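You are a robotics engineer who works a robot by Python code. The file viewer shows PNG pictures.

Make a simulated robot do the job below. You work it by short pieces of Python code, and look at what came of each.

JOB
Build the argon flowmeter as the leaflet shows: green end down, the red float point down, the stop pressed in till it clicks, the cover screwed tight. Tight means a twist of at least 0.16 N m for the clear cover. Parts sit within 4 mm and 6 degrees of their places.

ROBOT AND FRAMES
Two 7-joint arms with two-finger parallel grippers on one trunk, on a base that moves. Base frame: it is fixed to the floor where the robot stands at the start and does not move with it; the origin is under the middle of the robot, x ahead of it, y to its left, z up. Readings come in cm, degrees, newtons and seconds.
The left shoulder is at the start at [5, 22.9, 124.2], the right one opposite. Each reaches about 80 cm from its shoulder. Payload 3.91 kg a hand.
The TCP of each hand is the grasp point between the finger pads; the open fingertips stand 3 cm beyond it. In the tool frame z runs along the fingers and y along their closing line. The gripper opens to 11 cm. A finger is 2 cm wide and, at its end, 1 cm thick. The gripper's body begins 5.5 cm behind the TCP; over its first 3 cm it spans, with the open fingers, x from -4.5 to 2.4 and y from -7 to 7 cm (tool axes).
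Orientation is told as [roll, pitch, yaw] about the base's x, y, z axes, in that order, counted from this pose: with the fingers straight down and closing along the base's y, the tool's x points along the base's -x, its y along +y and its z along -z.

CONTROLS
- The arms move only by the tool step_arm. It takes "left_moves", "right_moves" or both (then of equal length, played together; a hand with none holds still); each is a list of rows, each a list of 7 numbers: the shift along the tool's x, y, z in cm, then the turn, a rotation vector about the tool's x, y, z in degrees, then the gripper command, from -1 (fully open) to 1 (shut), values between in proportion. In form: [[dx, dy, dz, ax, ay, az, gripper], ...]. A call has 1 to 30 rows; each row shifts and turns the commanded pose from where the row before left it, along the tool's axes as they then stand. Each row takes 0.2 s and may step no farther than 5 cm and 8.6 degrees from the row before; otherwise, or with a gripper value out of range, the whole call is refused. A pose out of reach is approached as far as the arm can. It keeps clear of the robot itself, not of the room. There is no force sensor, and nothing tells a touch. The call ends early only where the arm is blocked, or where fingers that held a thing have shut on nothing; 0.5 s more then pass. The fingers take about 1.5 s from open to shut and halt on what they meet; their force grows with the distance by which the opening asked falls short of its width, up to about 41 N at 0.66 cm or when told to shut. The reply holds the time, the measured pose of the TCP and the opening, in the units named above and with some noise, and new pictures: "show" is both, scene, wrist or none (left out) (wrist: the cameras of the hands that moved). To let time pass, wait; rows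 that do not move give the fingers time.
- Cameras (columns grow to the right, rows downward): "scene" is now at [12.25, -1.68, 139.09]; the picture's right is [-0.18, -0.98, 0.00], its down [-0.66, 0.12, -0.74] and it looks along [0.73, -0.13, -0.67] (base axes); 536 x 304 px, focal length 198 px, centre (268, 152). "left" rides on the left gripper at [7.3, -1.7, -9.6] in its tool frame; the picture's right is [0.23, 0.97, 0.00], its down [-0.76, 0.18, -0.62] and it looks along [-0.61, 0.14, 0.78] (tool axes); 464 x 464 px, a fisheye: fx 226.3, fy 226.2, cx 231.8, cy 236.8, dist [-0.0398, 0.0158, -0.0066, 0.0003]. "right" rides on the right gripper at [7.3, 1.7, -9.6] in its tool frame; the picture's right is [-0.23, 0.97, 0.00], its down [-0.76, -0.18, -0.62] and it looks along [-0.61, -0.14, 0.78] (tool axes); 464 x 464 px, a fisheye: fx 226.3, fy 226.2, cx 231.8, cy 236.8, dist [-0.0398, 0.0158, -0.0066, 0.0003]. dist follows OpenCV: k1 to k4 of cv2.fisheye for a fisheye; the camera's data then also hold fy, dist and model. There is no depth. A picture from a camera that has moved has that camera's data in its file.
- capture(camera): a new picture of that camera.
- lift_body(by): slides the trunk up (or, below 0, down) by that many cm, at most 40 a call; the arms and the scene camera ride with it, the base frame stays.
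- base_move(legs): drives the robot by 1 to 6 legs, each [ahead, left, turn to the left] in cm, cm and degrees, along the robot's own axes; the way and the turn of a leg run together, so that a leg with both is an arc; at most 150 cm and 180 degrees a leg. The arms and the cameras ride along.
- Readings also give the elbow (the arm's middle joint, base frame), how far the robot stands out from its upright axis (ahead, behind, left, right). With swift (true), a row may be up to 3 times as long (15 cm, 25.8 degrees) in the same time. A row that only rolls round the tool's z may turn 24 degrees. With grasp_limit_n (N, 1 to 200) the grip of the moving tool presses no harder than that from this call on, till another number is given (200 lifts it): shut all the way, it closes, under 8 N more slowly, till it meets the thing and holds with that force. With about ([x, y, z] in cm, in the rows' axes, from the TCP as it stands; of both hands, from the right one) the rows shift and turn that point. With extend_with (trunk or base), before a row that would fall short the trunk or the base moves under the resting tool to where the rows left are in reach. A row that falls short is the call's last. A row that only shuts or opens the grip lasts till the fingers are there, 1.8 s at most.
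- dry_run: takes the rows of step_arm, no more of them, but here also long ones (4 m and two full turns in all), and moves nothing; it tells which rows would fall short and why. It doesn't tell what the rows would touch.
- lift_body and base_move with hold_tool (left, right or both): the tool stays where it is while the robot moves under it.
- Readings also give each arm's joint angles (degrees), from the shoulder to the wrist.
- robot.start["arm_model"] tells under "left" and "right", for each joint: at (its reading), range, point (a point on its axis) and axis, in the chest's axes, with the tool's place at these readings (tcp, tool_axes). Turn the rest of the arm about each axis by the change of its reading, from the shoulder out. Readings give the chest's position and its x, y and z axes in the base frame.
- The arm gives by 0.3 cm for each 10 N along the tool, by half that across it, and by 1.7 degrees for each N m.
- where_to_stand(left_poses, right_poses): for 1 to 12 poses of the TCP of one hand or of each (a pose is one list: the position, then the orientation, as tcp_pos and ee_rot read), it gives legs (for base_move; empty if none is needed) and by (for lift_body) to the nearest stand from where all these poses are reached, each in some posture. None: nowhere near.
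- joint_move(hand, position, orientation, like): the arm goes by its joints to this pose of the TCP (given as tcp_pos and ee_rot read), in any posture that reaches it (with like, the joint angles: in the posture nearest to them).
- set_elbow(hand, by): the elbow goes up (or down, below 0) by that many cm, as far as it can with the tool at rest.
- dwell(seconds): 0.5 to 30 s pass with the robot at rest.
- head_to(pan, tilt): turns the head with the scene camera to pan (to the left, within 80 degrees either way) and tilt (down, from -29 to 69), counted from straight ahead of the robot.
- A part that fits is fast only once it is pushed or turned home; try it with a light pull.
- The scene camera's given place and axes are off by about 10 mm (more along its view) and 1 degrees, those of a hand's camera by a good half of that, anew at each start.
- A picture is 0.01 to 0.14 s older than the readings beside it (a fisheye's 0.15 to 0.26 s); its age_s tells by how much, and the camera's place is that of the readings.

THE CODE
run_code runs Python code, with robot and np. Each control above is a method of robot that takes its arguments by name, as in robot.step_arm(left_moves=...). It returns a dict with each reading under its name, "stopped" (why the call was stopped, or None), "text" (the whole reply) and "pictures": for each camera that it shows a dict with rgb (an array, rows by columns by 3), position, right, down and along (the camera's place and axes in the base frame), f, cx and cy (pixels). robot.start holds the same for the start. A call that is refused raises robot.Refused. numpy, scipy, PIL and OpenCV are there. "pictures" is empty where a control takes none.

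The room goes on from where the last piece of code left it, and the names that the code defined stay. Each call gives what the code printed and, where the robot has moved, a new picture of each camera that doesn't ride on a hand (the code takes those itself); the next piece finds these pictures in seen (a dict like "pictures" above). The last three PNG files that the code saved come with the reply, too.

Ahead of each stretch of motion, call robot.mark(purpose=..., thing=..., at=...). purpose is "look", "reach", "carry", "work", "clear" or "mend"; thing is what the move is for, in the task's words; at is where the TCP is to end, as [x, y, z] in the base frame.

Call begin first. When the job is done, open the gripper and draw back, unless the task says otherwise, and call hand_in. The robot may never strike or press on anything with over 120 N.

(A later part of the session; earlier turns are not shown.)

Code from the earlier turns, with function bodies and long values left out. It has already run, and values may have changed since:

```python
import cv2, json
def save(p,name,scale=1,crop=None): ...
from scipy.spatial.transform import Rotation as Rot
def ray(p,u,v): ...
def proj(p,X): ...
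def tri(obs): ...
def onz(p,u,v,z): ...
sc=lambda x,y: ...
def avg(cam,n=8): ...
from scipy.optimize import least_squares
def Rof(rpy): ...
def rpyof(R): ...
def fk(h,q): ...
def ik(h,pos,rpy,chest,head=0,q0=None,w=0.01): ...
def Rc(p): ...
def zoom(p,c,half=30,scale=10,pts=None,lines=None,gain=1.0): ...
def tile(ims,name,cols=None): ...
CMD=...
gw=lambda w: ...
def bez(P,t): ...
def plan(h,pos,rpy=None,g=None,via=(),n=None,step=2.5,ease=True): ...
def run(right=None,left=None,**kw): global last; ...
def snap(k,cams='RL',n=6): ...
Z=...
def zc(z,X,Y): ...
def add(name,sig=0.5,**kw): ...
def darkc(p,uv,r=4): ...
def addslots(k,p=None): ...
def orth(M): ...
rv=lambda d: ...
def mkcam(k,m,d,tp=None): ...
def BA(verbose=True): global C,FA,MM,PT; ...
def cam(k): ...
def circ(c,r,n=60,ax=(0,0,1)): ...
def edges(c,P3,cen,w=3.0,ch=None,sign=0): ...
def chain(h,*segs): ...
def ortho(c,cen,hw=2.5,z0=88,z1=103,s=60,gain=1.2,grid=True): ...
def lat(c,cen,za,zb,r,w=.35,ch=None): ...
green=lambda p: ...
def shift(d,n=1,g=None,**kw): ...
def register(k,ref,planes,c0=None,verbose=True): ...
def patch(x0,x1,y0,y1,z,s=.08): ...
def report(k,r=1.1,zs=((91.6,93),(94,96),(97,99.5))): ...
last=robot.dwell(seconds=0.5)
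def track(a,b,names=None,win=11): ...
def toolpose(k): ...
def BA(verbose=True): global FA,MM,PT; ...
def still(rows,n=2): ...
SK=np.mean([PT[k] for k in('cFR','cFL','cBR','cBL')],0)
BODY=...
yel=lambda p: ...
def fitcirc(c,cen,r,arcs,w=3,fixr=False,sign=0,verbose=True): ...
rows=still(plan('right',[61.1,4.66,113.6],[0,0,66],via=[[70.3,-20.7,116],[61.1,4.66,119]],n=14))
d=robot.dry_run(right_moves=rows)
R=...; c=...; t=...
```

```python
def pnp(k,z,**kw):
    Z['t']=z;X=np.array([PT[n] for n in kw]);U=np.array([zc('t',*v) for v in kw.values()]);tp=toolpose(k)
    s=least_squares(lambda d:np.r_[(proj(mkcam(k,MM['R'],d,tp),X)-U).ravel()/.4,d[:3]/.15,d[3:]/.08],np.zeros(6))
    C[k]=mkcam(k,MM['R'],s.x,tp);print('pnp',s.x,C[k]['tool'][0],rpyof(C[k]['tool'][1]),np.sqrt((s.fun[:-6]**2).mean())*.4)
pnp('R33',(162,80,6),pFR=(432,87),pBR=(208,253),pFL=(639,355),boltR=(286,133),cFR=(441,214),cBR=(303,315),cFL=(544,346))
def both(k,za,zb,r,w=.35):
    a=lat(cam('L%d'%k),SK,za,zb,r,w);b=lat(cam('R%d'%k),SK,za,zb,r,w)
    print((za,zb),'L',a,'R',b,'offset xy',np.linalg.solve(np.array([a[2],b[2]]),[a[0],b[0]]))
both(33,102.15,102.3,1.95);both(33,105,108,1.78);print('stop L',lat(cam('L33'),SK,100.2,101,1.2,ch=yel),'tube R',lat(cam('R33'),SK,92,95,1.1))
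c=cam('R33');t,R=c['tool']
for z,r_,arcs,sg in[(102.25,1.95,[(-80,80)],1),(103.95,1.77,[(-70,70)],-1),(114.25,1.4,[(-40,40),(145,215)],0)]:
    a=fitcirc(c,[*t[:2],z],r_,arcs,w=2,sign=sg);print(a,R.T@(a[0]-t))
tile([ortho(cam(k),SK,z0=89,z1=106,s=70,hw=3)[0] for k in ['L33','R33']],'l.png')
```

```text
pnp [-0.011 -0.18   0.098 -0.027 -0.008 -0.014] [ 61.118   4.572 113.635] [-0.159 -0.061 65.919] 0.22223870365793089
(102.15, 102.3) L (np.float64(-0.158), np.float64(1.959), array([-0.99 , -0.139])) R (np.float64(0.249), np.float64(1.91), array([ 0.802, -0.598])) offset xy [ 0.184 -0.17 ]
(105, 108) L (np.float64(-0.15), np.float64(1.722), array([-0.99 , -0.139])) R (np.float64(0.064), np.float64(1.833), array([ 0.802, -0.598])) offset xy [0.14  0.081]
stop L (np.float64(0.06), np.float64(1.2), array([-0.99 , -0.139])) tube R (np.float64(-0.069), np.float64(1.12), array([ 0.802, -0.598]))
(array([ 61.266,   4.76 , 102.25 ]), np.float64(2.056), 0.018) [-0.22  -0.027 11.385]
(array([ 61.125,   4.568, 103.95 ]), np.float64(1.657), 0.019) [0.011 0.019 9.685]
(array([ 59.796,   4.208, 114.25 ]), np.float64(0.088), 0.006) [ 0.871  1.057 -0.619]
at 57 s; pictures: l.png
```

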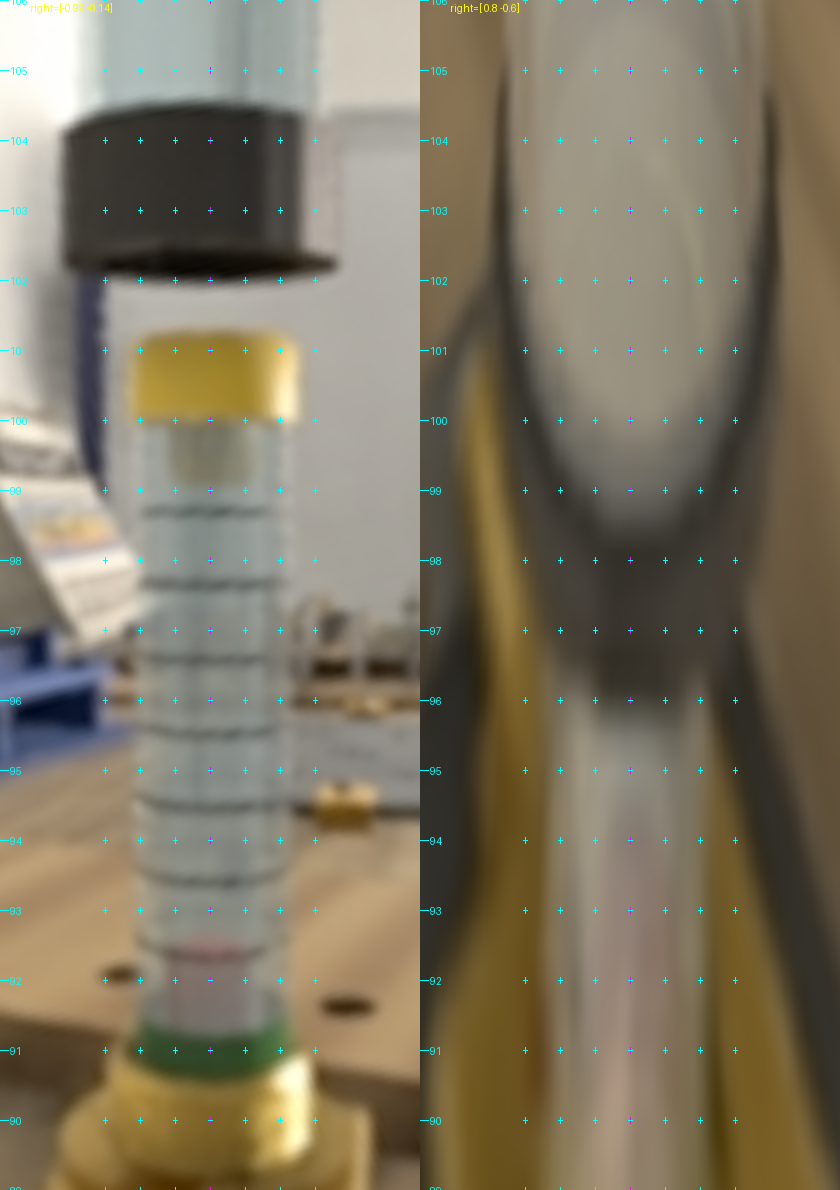

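```python
run(right=still(chain('right',dict(pos=[60.9,4.65,113.1],n=2),dict(pos=[60.9,4.65,111.8],n=2,ease=False)),1))
snap(34)
tile([ortho(cam(k),SK,z0=89,z1=106,s=70,hw=3)[0] for k in ['L34','R34']],'l.png')
```

```text
right cmd [ 60.9    4.65 111.8 ] [ 0.  0. 66.] read [60.91, 4.68, 111.76] [-0.1, -0.1, 66.0] diff [ 0.01  0.03 -0.04] w 3.44 q [95.0, 7.8, -83.6, 94.4, -84.6, 96.7, -159.1] stopped None t 58.4
at 58 s; pictures: scene, l.png
```

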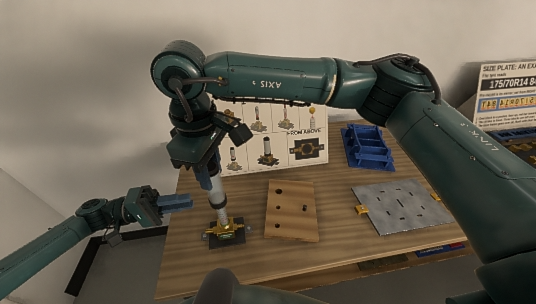

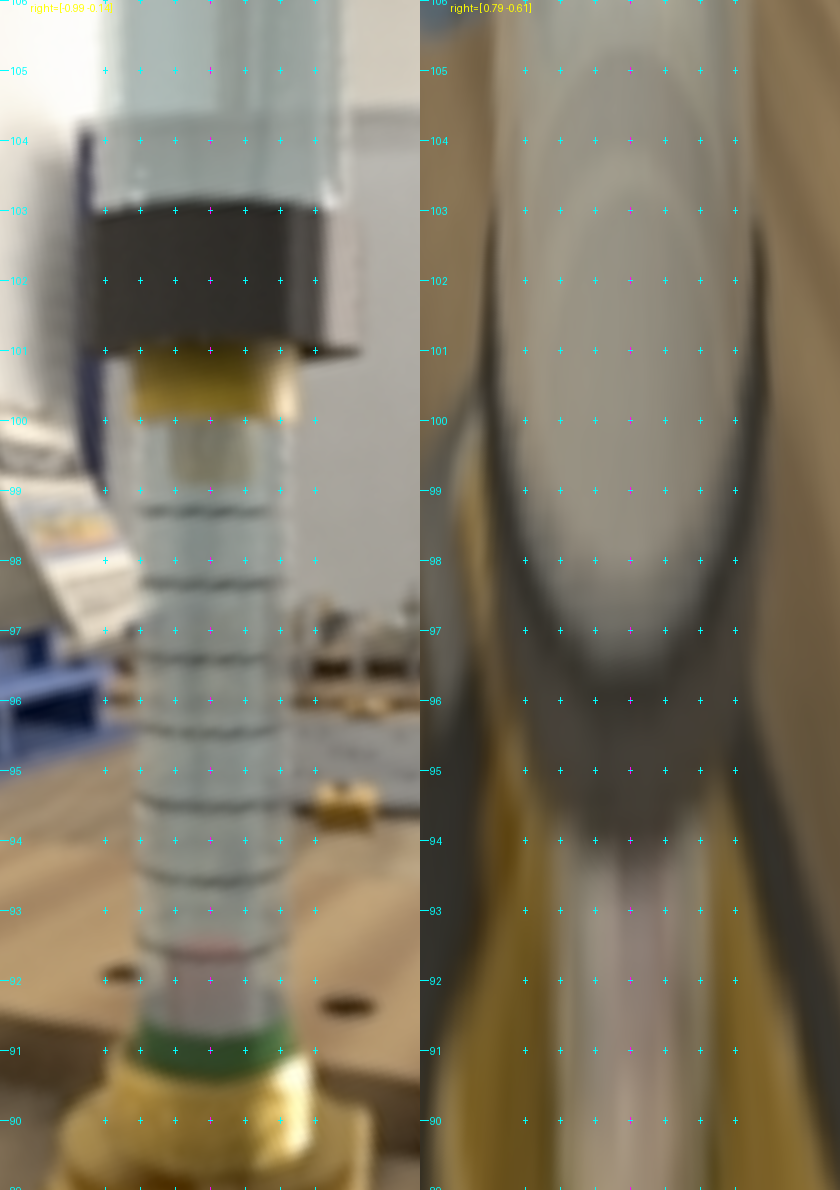

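```python
run(right=still(plan('right',[61.0,4.68,102.9],n=9)))
snap(35)
tile([ortho(cam(k),SK,z0=87,z1=105,s=66,hw=3)[0] for k in ['L35','R35']],'l.png')
c=cam('R35');t,R=c['tool'];pts=[proj(c,X) for X in PT.values()];print(t)
zoom(c,(232,160),(70,75),8,pts,gain=1.3).save('r.png')
```

```text
right cmd [ 61.     4.68 102.9 ] [ 0.  0. 66.] read [60.98, 4.74, 102.87] [-0.2, -0.1, 66.0] diff [-0.02  0.06 -0.03] w 3.44 q [87.0, 8.1, -90.8, 95.2, -93.3, 89.1, -159.1] stopped None t 60.7
[ 60.954   4.78  102.85 ]
at 61 s; pictures: scene, l.png, r.png
```

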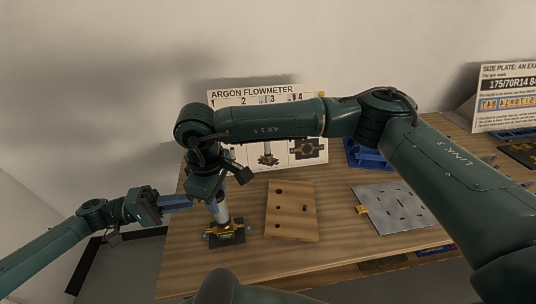

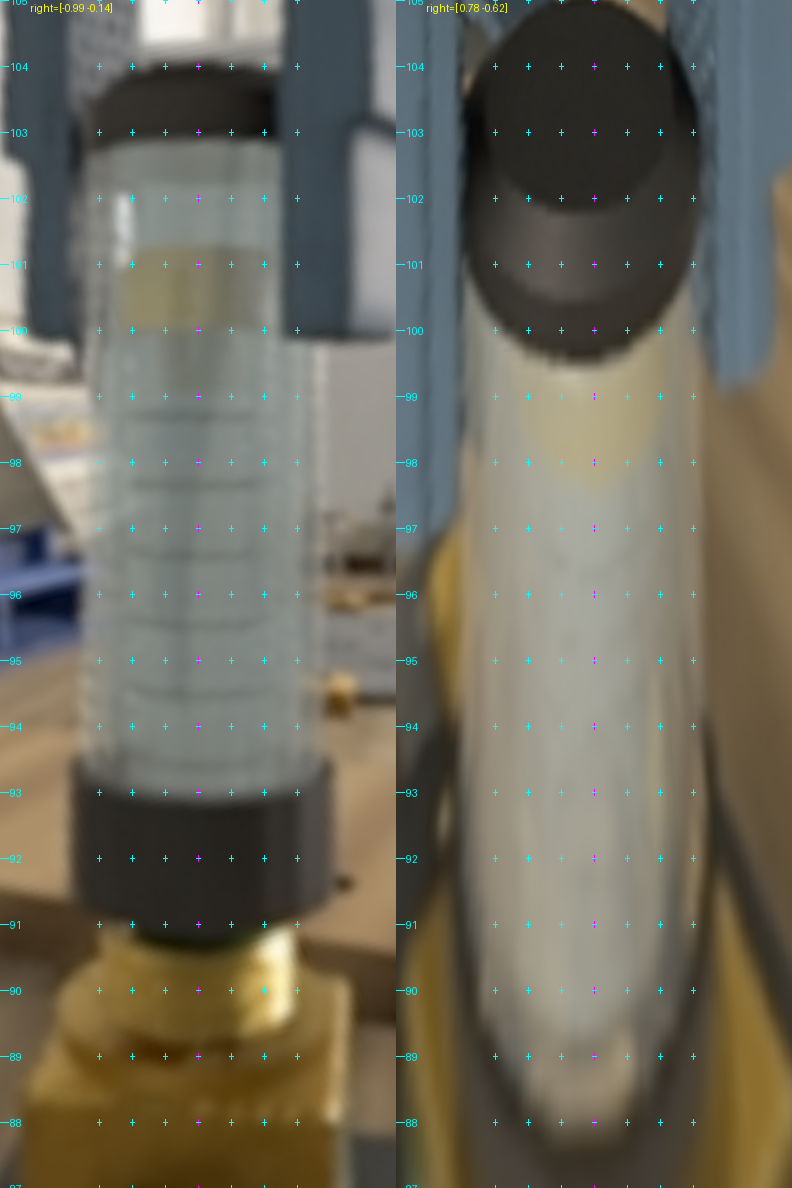

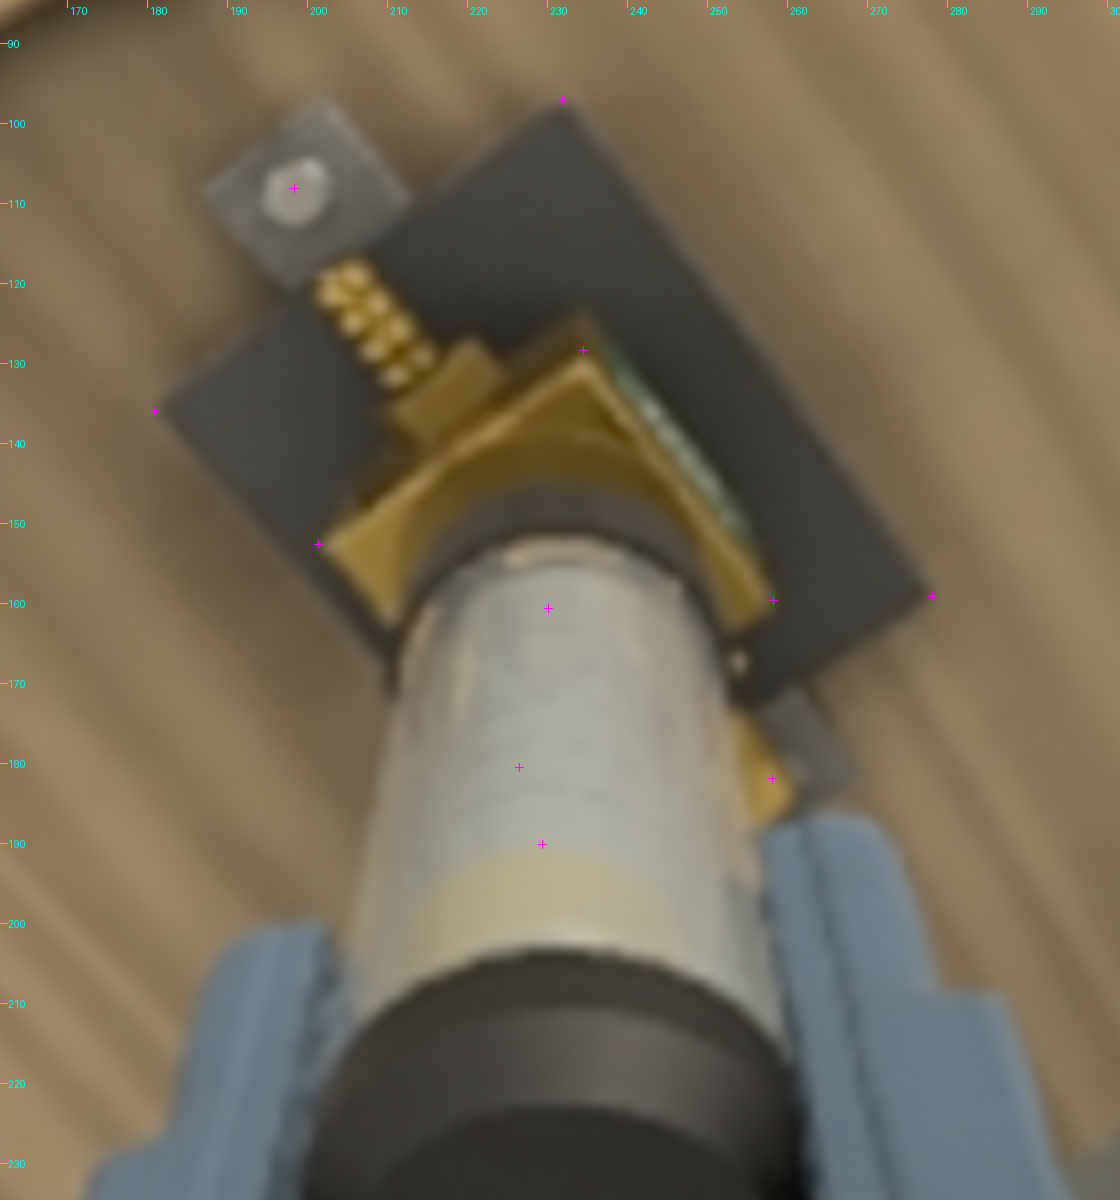

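```python
pnp('R35',(162,85,8),pFR=(565,103),pBR=(157,413),pFL=(935,597),boltR=(295,193),cFR=(584,355),cBR=(322,547),cFL=(775,601))
print('boss L',lat(cam('L33'),SK,90.0,90.8,1.47,.25),lat(cam('L35'),SK,89.9,90.7,1.47,.25))
both(35,92,93.2,1.95,.25);both(35,94,97,1.8,.25);both(35,97,99.5,1.8,.25)
c=cam('R35');t,R=c['tool']
for z,r_,arcs,sg in[(t[2]-11.37,1.95,[(-60,60)],0),(t[2]+.6,1.4,[(-40,40),(145,215)],0),(89.6,2.15,[(-30,30)],0)]:
    a=fitcirc(c,[*t[:2],z],r_,arcs,w=2,sign=sg,fixr=True);print(a,a[0][:2]-SK[:2],R.T@(a[0]-t))
tile([ortho(cam(k),SK,z0=87,z1=96,s=110,hw=3)[0] for k in ['L35','R35']],'l.png')
```

```text
pnp [-0.006 -0.052  0.023 -0.002 -0.002 -0.021] [ 60.949   4.728 102.873] [-0.193 -0.028 65.921] 0.14813616762524048
boss L (np.float64(-0.048), np.float64(1.47), array([-0.99 , -0.139])) (np.float64(-0.07), np.float64(1.492), array([-0.99 , -0.139]))
(92, 93.2) L (np.float64(0.057), np.float64(2.004), array([-0.99 , -0.139])) R (np.float64(-0.126), np.float64(1.843), array([ 0.783, -0.622])) offset xy [-0.073  0.111]
(94, 97) L (np.float64(0.064), np.float64(1.855), array([-0.99 , -0.139])) R (np.float64(-0.167), np.float64(1.836), array([ 0.783, -0.622])) offset xy [-0.087  0.159]
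(97, 99.5) L (np.float64(0.073), np.float64(1.699), array([-0.99 , -0.139])) R (np.float64(-0.149), np.float64(1.806), array([ 0.783, -0.622])) offset xy [-0.091  0.125]
(array([61.018,  4.761, 91.503]), 1.95, 0.015) [-0.1   0.13] [-0.053 -0.012 11.37 ]
Traceback (most recent call last):
  File "code45", line 7, in <module>
    a=fitcirc(c,[*t[:2],z],r_,arcs,w=2,sign=sg,fixr=True);print(a,a[0][:2]-SK[:2],R.T@(a[0]-t))
  File "code39", line 13, in fitcirc
    Q=np.array(Q);s=least_squares(lambda x:np.linalg.norm(Q-x[:2],axis=1)-(r if fixr else x[2]),[*cen[:2],r],loss='soft_l1',f_scale=.02)
                    ~~~~~~~~~~~~~^^^^^^^^^^^^^^^^^^^^^^^^^^^^^^^^^^^^^^^^^^^^^^^^^^^^^^^^^^^^^^^^^^^^^^^^^^^^^^^^^^^^^^^^^^^^^^^^^^^^^^^
  File "code39", line 13, in <lambda>
    Q=np.array(Q);s=least_squares(lambda x:np.linalg.norm(Q-x[:2],axis=1)-(r if fixr else x[2]),[*cen[:2],r],loss='soft_l1',f_scale=.02)
                                                          ~^~~~~~
ValueError: operands could not be broadcast together with shapes (0,) (2,)
at 61 s; pictures: none, as the robot has not moved
```

```python
run(right=still(chain('right',dict(pos=[61.13,4.6,102.65],n=1),dict(pos=[61.13,4.6,102.0],n=3,ease=False))))
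snap(36)
print(lat(cam('L36'),SK,91,92.2,1.95,.25))
tile([ortho(cam(k),SK,z0=87,z1=105,s=66,hw=3)[0] for k in ['L35','L36','R36']],'l.png')
tile([zoom(cam(k),(232,185),(50,85),7,gain=1.3) for k in('R35','R36')],'r.png')
```

```text
right cmd [ 61.13   4.6  102.  ] [ 0.  0. 66.] read [61.14, 4.72, 101.89] [-0.1, 0.0, 66.0] diff [ 0.01  0.12 -0.11] w 3.44 q [86.1, 8.0, -91.6, 94.6, -94.1, 88.3, -159.6] stopped None t 62.0
(np.float64(-0.095), np.float64(1.984), array([-0.99 , -0.139]))
at 62 s; pictures: scene, l.png, r.png
```

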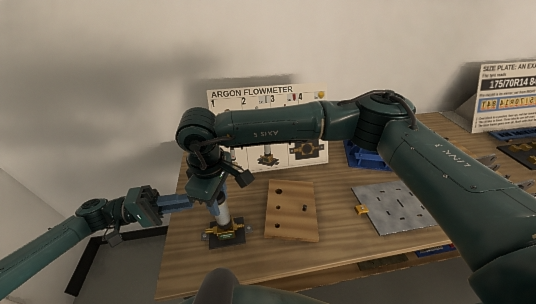

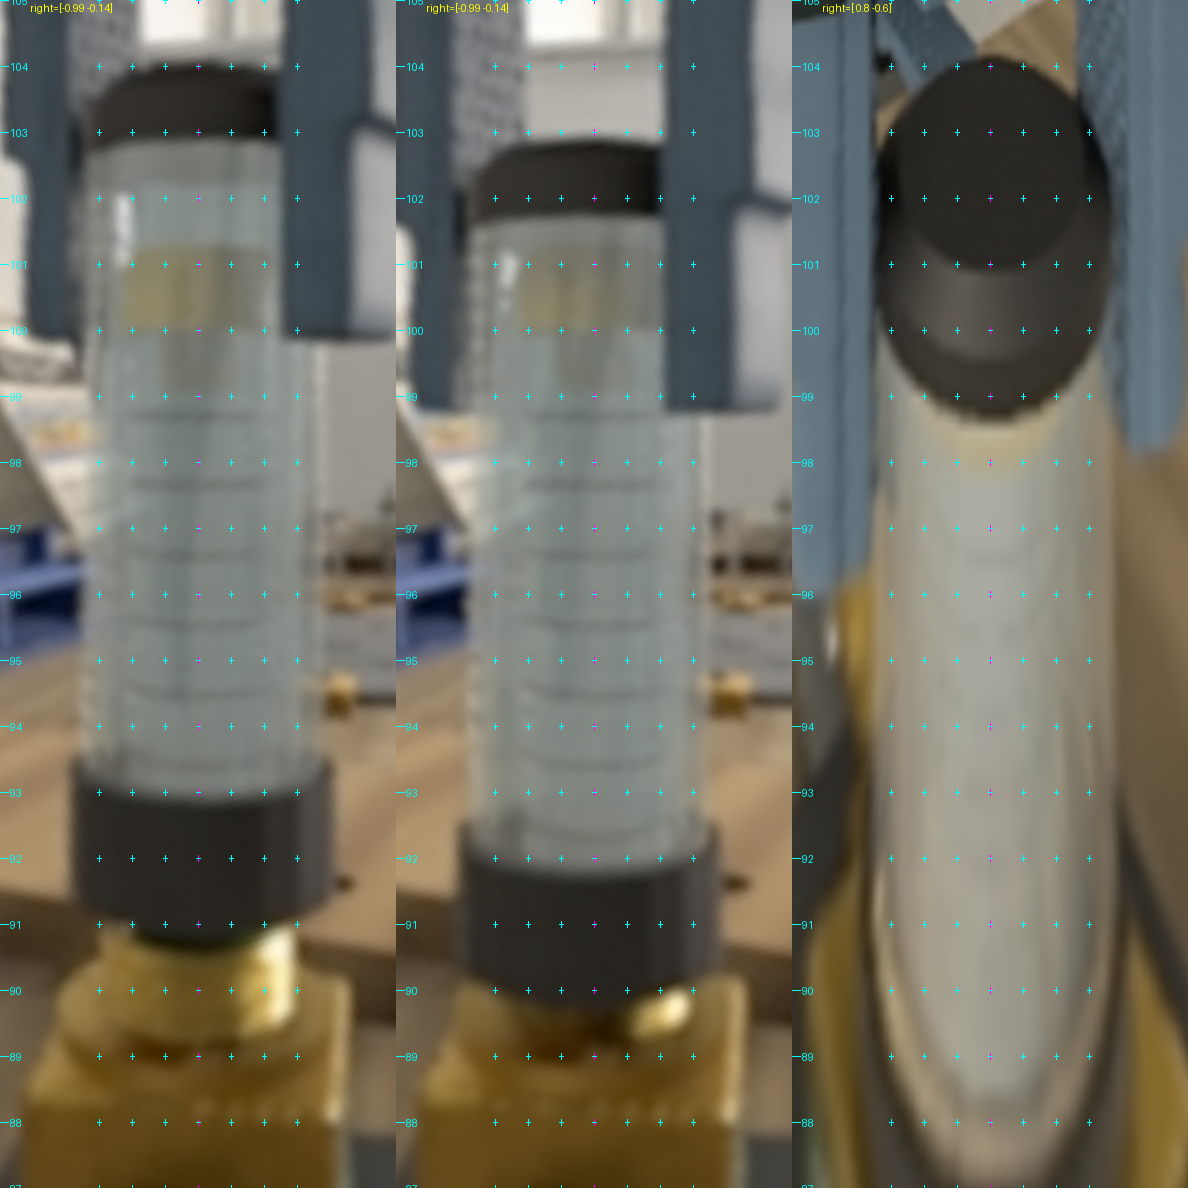

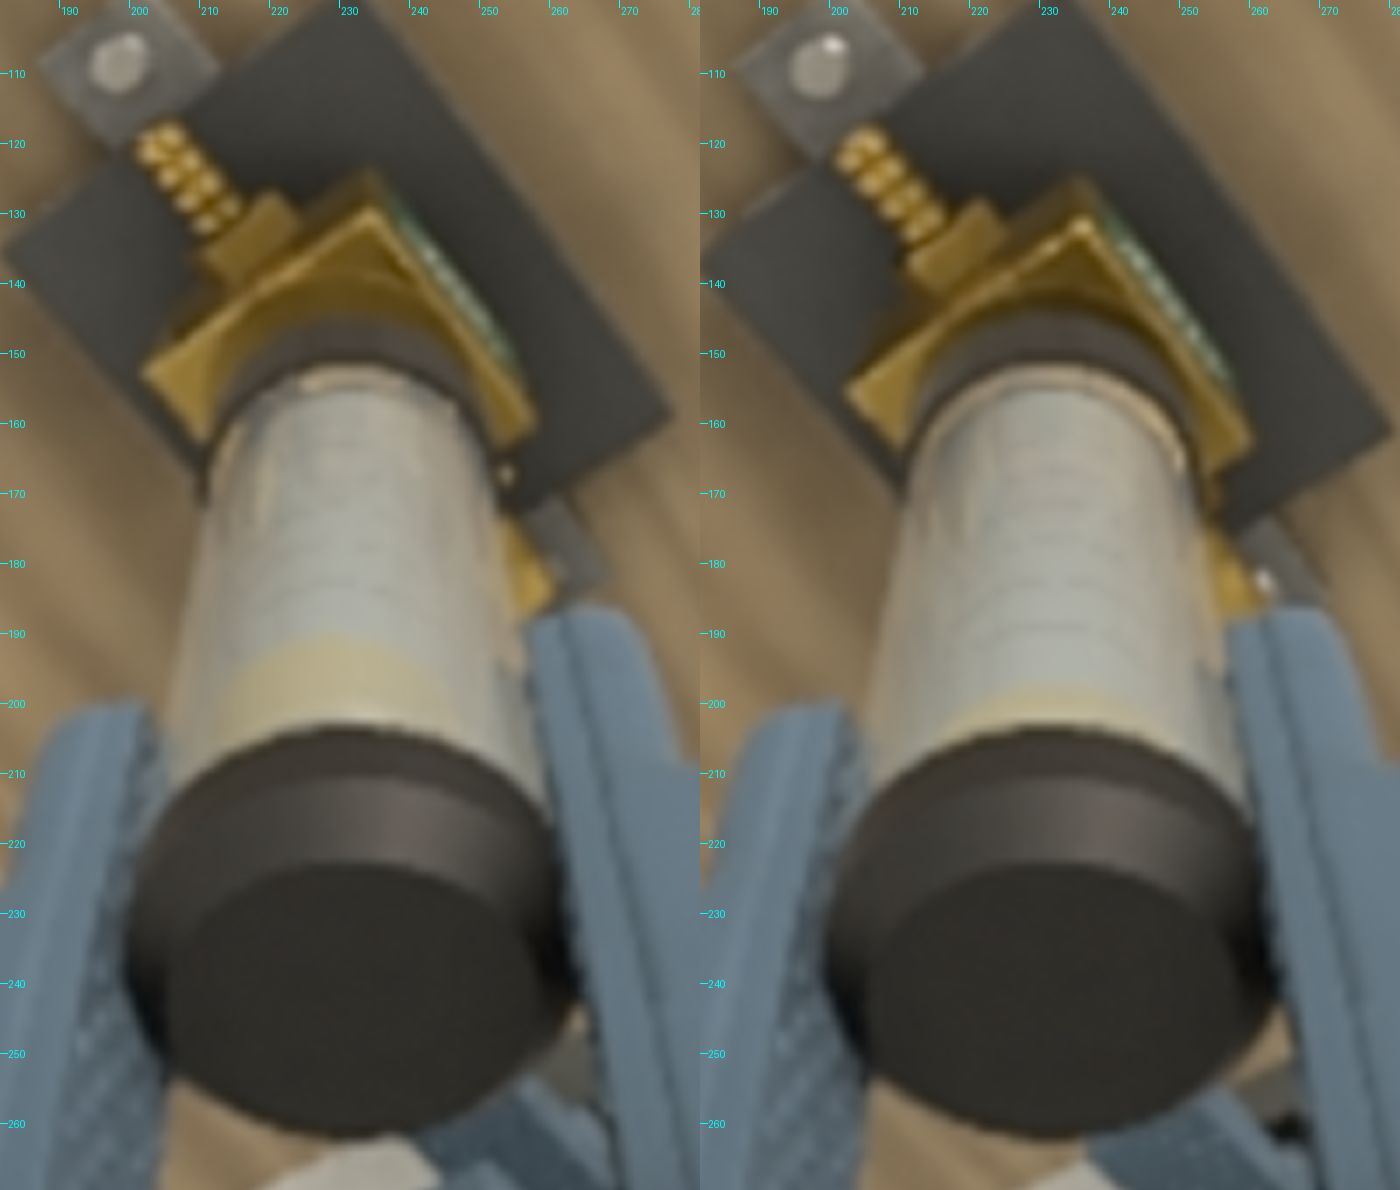

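```python
run(right=still(plan('right',[61.12,4.6,101.35],n=3,ease=False)))
snap(37)
def ringz(k):
    I,im,a,z,e=ortho(cam('L%d'%k),SK,.5,90.2,92.6,200,grid=False);p=im.mean((1,2));g=-np.gradient(cv2.GaussianBlur(p[:,None],(1,0),sigmaX=.01,sigmaY=4)[:,0])
    i=g.argmax();s=slice(max(i-25,0),i+26);w=np.clip(g[s]-.5*g[i],0,None);return round(float((z[s]*w).sum()/w.sum()),3)
print(ringz(36),ringz(37),lat(cam('L37'),SK,90.7,91.7,1.95,.25))
tile([ortho(cam(k),SK,z0=87,z1=105,s=66,hw=3)[0] for k in ['L33','L36','L37']],'l.png')
tile([zoom(cam(k),(232,185),(50,85),7,gain=1.3) for k in('R36','R37')],'r.png')
```

```text
right cmd [ 61.12   4.6  101.35] [ 0.  0. 66.] read [61.04, 4.51, 101.69] [0.1, -0.1, 65.9] diff [-0.08 -0.09  0.34] w 3.44 q [85.7, 8.3, -91.8, 94.7, -94.4, 87.9, -159.8] stopped None t 63.1
91.788 91.436 (np.float64(-0.065), np.float64(1.964), array([-0.99 , -0.139]))
at 63 s; pictures: scene, l.png, r.png
```

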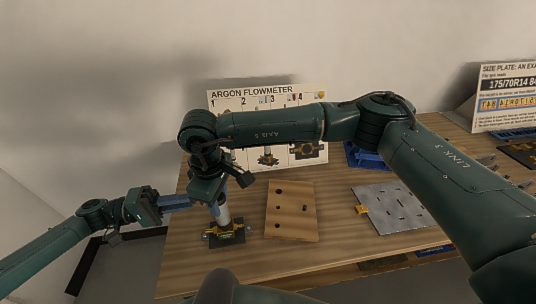

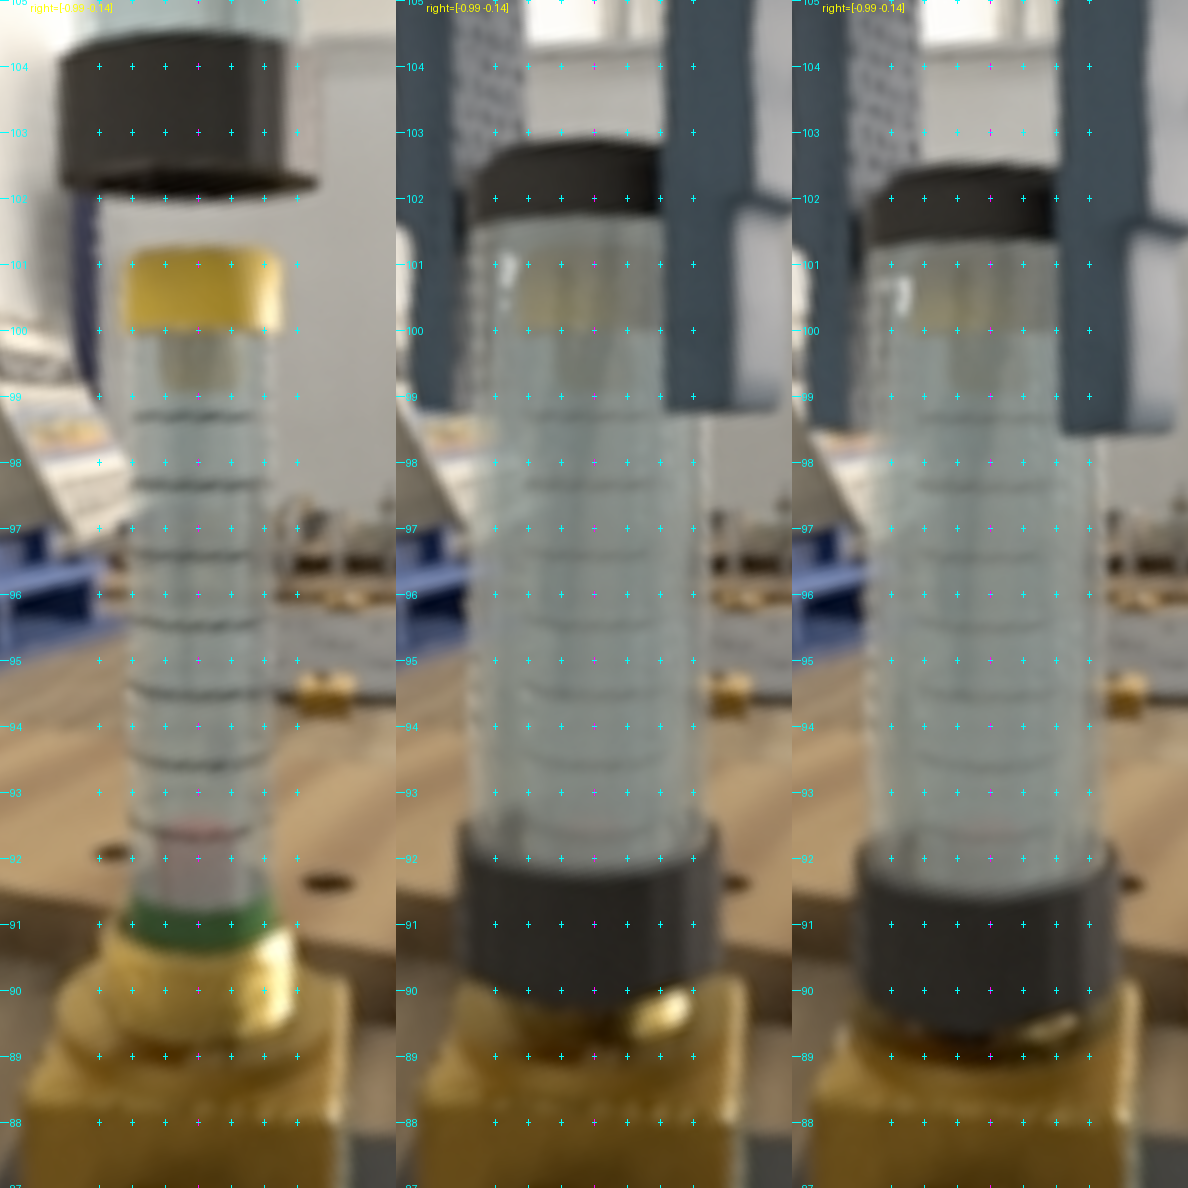

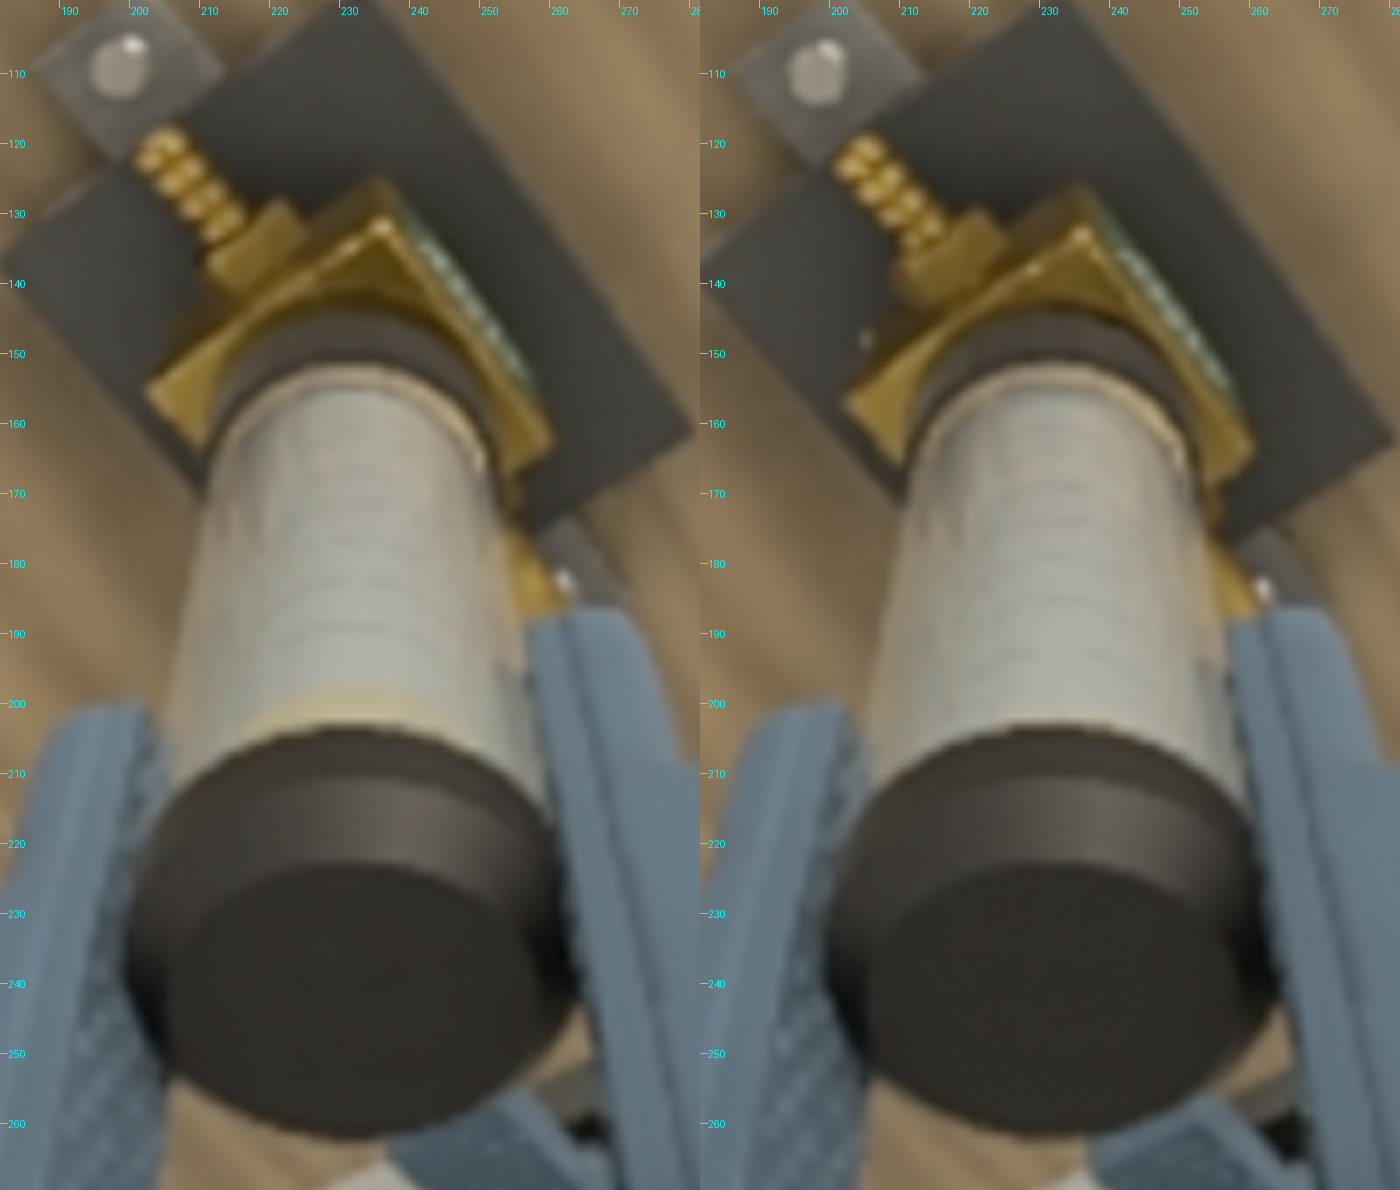

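```python
robot.mark(purpose="work",thing="clear cover",at=[61.12,4.6,101.2])
def turn(deg,dz=0,step=15,**kw):
    n=int(np.ceil(abs(deg)/step));g=CMD['right'][2]
    r=run(right=still([[0,0,dz/n,0,0,deg/n,g]]*n,1),**kw)
    print('lag about tool axes',Rot.from_matrix(Rof(r['right_ee_rot']).T@CMD['right'][1]).as_rotvec(degrees=True));return r
turn(120)
snap(38);print(ringz(37),ringz(38),lat(cam('L38'),SK,90.7,91.7,1.95,.25))
tile([ortho(cam(k),SK,z0=87,z1=105,s=60,hw=3)[0] for k in ['L37','L38']]+[zoom(cam('R38'),(232,185),(36,90),5,gain=1.3)],'l.png')
```

```text
right cmd [ 61.12   4.6  101.35] [  0.   0. -54.] read [61.05, 4.47, 101.64] [-0.1, -0.4, -53.8] diff [-0.07 -0.13  0.29] w 3.44 q [82.9, 8.2, -88.8, 94.7, -97.2, 90.9, -40.1] stopped None t 65.1
lag about tool axes [-0.099  0.4    0.2  ]
91.436 91.395 (np.float64(-0.034), np.float64(1.967), array([-0.99 , -0.139]))
at 65 s; pictures: scene, l.png
```

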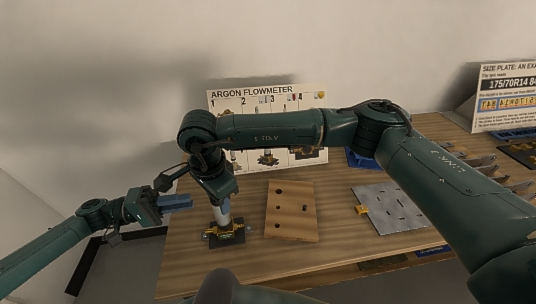

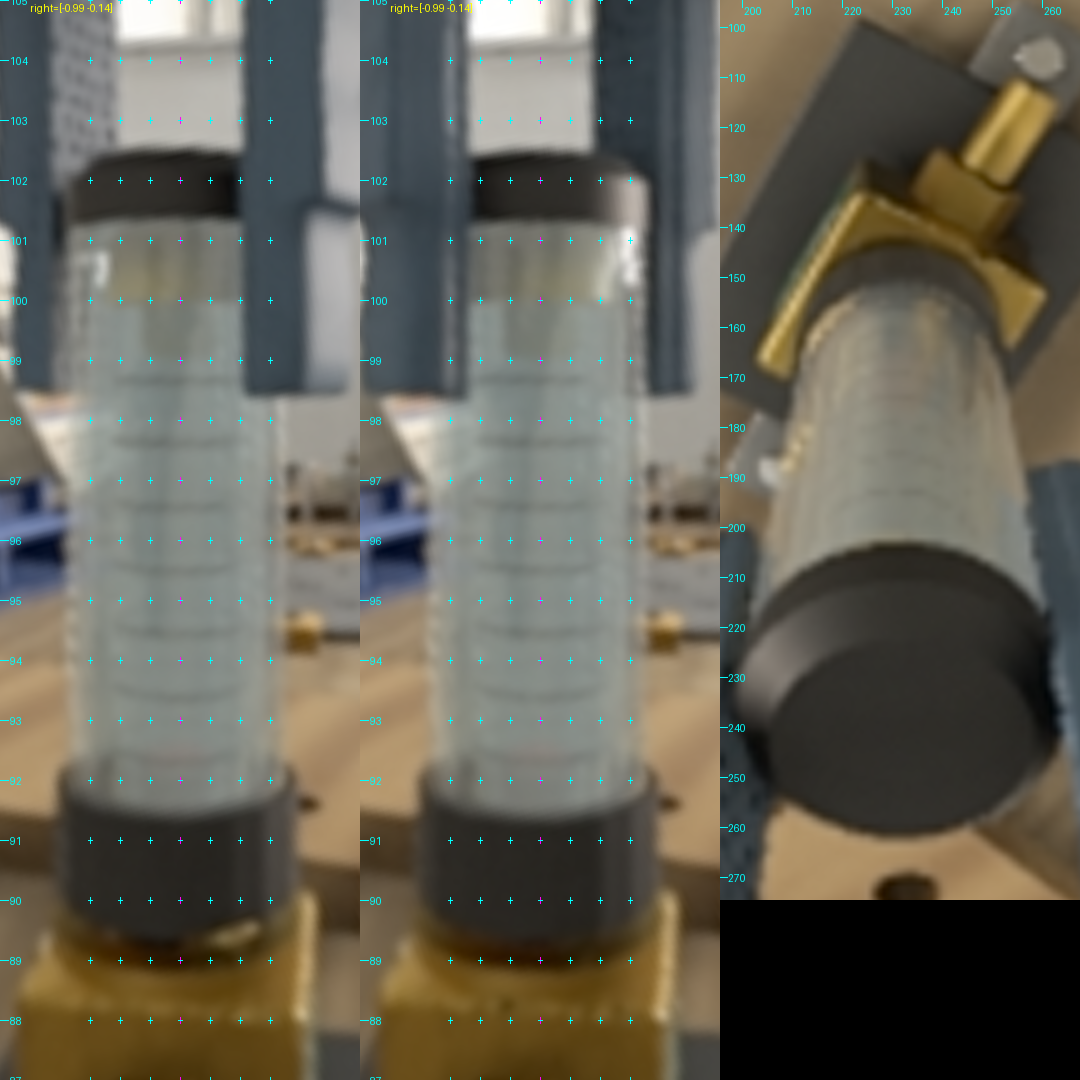

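```python
turn(120)
snap(39);print(ringz(38),ringz(39),lat(cam('L39'),SK,90.7,91.7,1.95,.25))
tile([ortho(cam(k),SK,z0=87,z1=105,s=60,hw=3)[0] for k in ['L38','L39']]+[zoom(cam('R39'),(232,185),(36,90),5,gain=1.3)],'l.png')
print([l for l in last['text'].split('\n') if 'allow' in l])
```

```text
right cmd [ 61.12   4.6  101.35] [   0.    0. -174.] read [61.11, 4.61, 101.41] [0.1, 0.0, -173.8] diff [-0.01  0.01  0.06] w 3.44 q [79.4, 8.0, -85.1, 94.7, -100.2, 94.4, 79.4] stopped None t 67.1
lag about tool axes [ 0.1 -0.   0.2]
91.395 91.363 (np.float64(-0.034), np.float64(1.967), array([-0.99 , -0.139]))
["right joints allow a turn about the tool's z of: [100.0, -250.0]"]
at 67 s; pictures: scene, l.png
```

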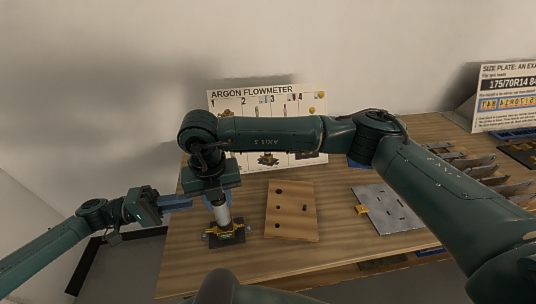

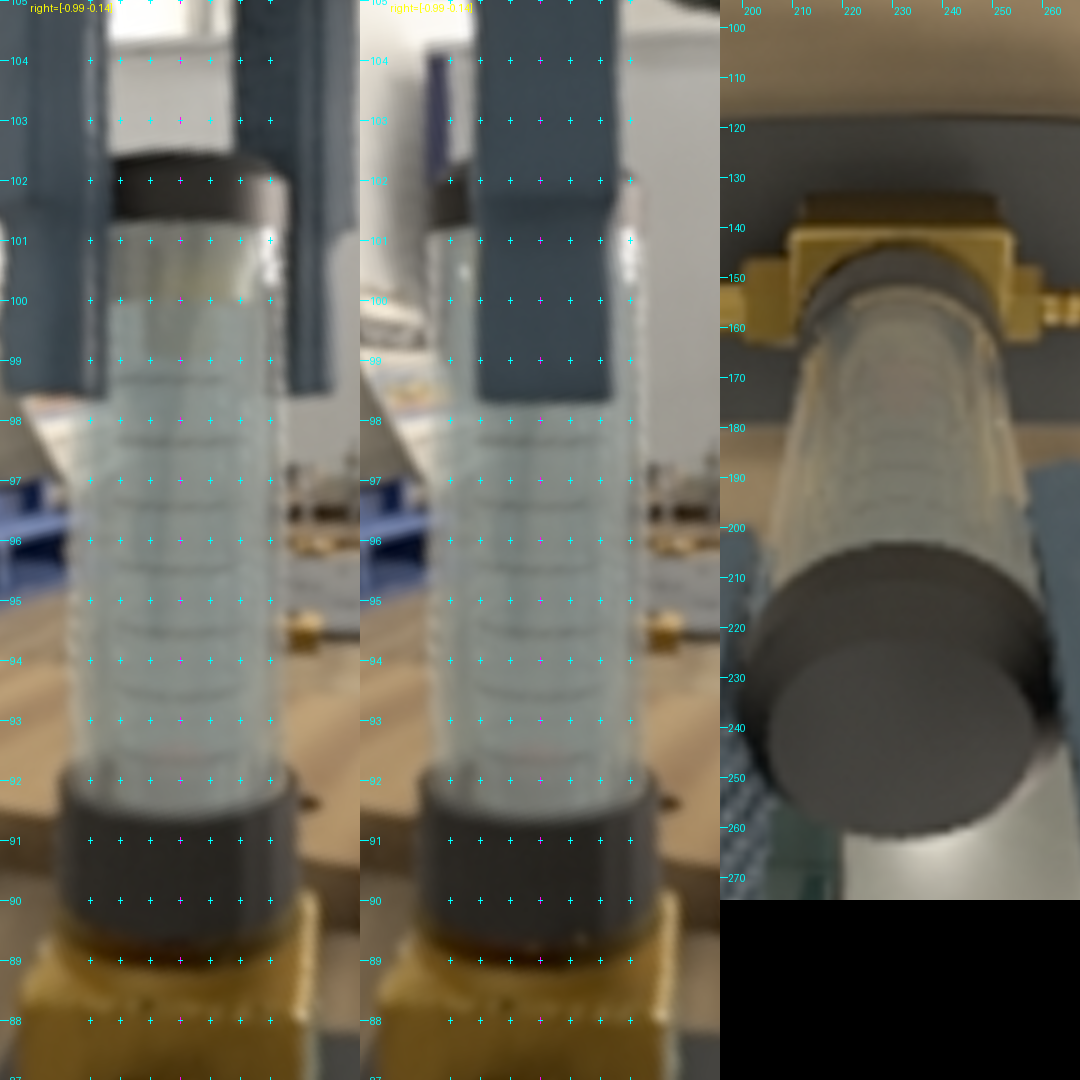

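```python
turn(48,0.05,8)
snap(40);print(ringz(39),ringz(40))
lag=lambda:Rot.from_matrix(Rof(last['right_ee_rot']).T@CMD['right'][1]).as_rotvec(degrees=True)[2]
if lag()<0.6:
    turn(39,0.02,8)
snap(41);print(ringz(41))
tile([ortho(cam(k),SK,z0=87,z1=105,s=60,hw=3)[0] for k in ['L39','L41']]+[zoom(cam('R41'),(232,185),(36,90),5,gain=1.3)],'l.png')
print([l for l in last['text'].split('\n') if 'allow' in l])
```

```text
right cmd [ 61.12   4.6  101.3 ] [  0.   0. 138.] read [61.12, 4.62, 101.39] [0.1, 0.1, 138.2] diff [0.   0.02 0.09] w 3.44 q [77.1, 7.8, -82.6, 94.6, -102.4, 96.6, 126.9] stopped None t 68.7
lag about tool axes [ 0.1 -0.1  0.2]
91.363 91.337
right cmd [ 61.12   4.6  101.28] [ 0.  0. 99.] read [61.12, 4.62, 101.37] [0.1, 0.1, 99.2] diff [0.   0.02 0.09] w 3.44 q [74.8, 7.5, -80.1, 94.8, -104.5, 98.8, 165.3] stopped None t 70.0
lag about tool axes [ 0.1 -0.1  0.2]
91.331
["right joints allow a turn about the tool's z of: [10.0, -340.0]"]
at 70 s; pictures: scene, l.png
```

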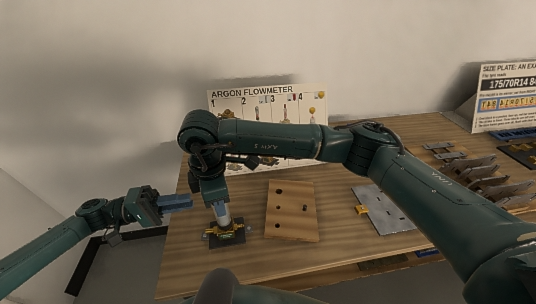

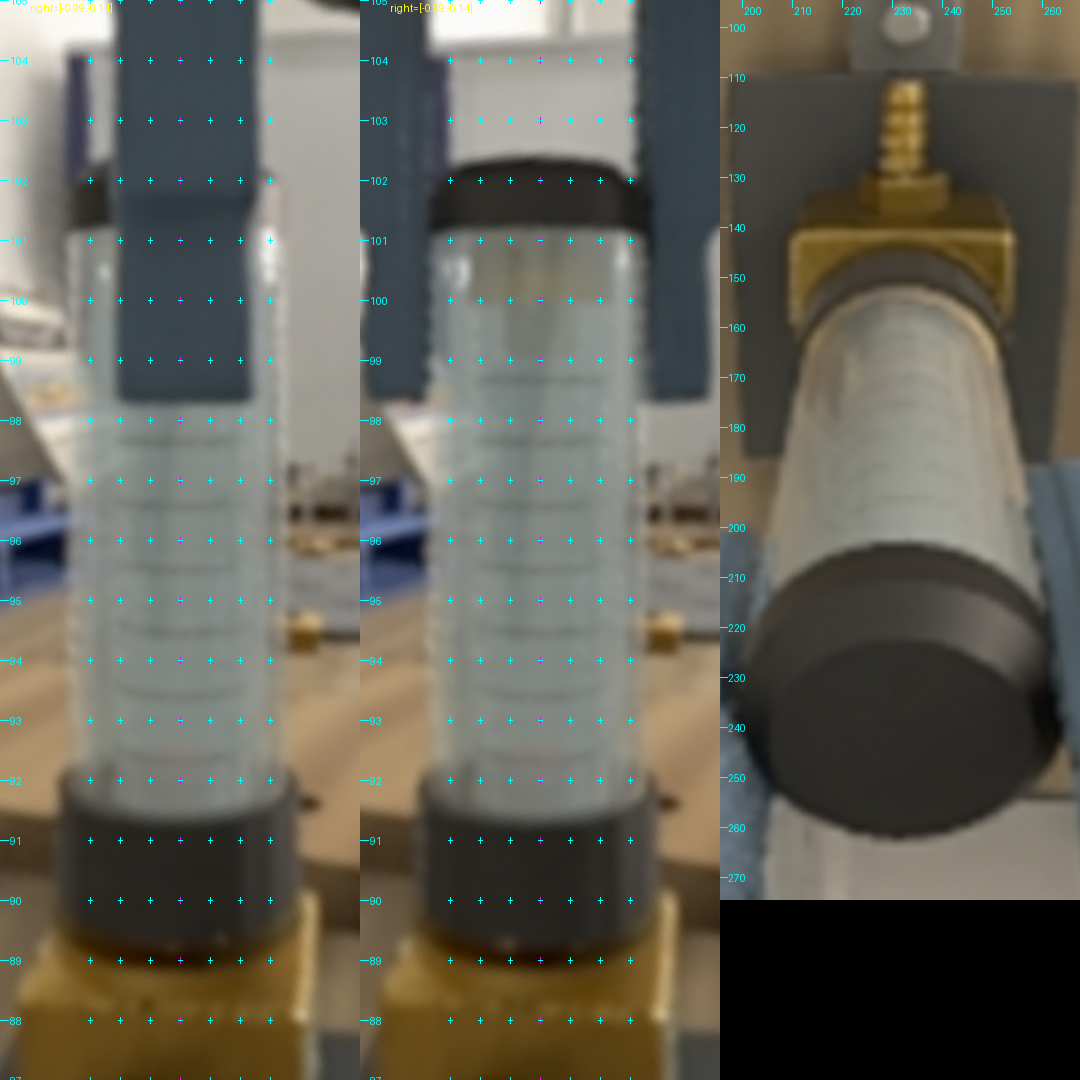

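```python
g=gw(5.0)
rows=[[0,0,-0.1,0,0,0,1],[0,0,0,0,0,0,g]]+[[0,0,0,0,0,-a,g] for a in [14]+[23.8]*12+[14]]+[[0,0,0,0,0,0,g]]
d=robot.dry_run(right_moves=rows);print(d['text'])
if 'every row' in d['text']:
    run(right=rows);snap(42);print(ringz(42),lag())
    tile([ortho(cam(k),SK,z0=87,z1=105,s=60,hw=3.5)[0] for k in ['L41','L42','R42']],'l.png')
    tile([zoom(cam(k),(232,195),(55,75),6,gain=1.3) for k in('R41','R42')],'r.png')
```

```text
every row is in reach
right cmd [ 61.12   4.6  101.38] [ 0.   0.  52.6] read [61.31, 4.6, 101.39] [0.0, -0.2, 52.7] diff [0.19 0.   0.01] w 5.03 q [86.4, 8.3, -92.7, 94.5, -93.8, 86.9, -146.7] stopped None t 73.7
91.336 0.09999989846082606
at 74 s; pictures: scene, l.png, r.png
```

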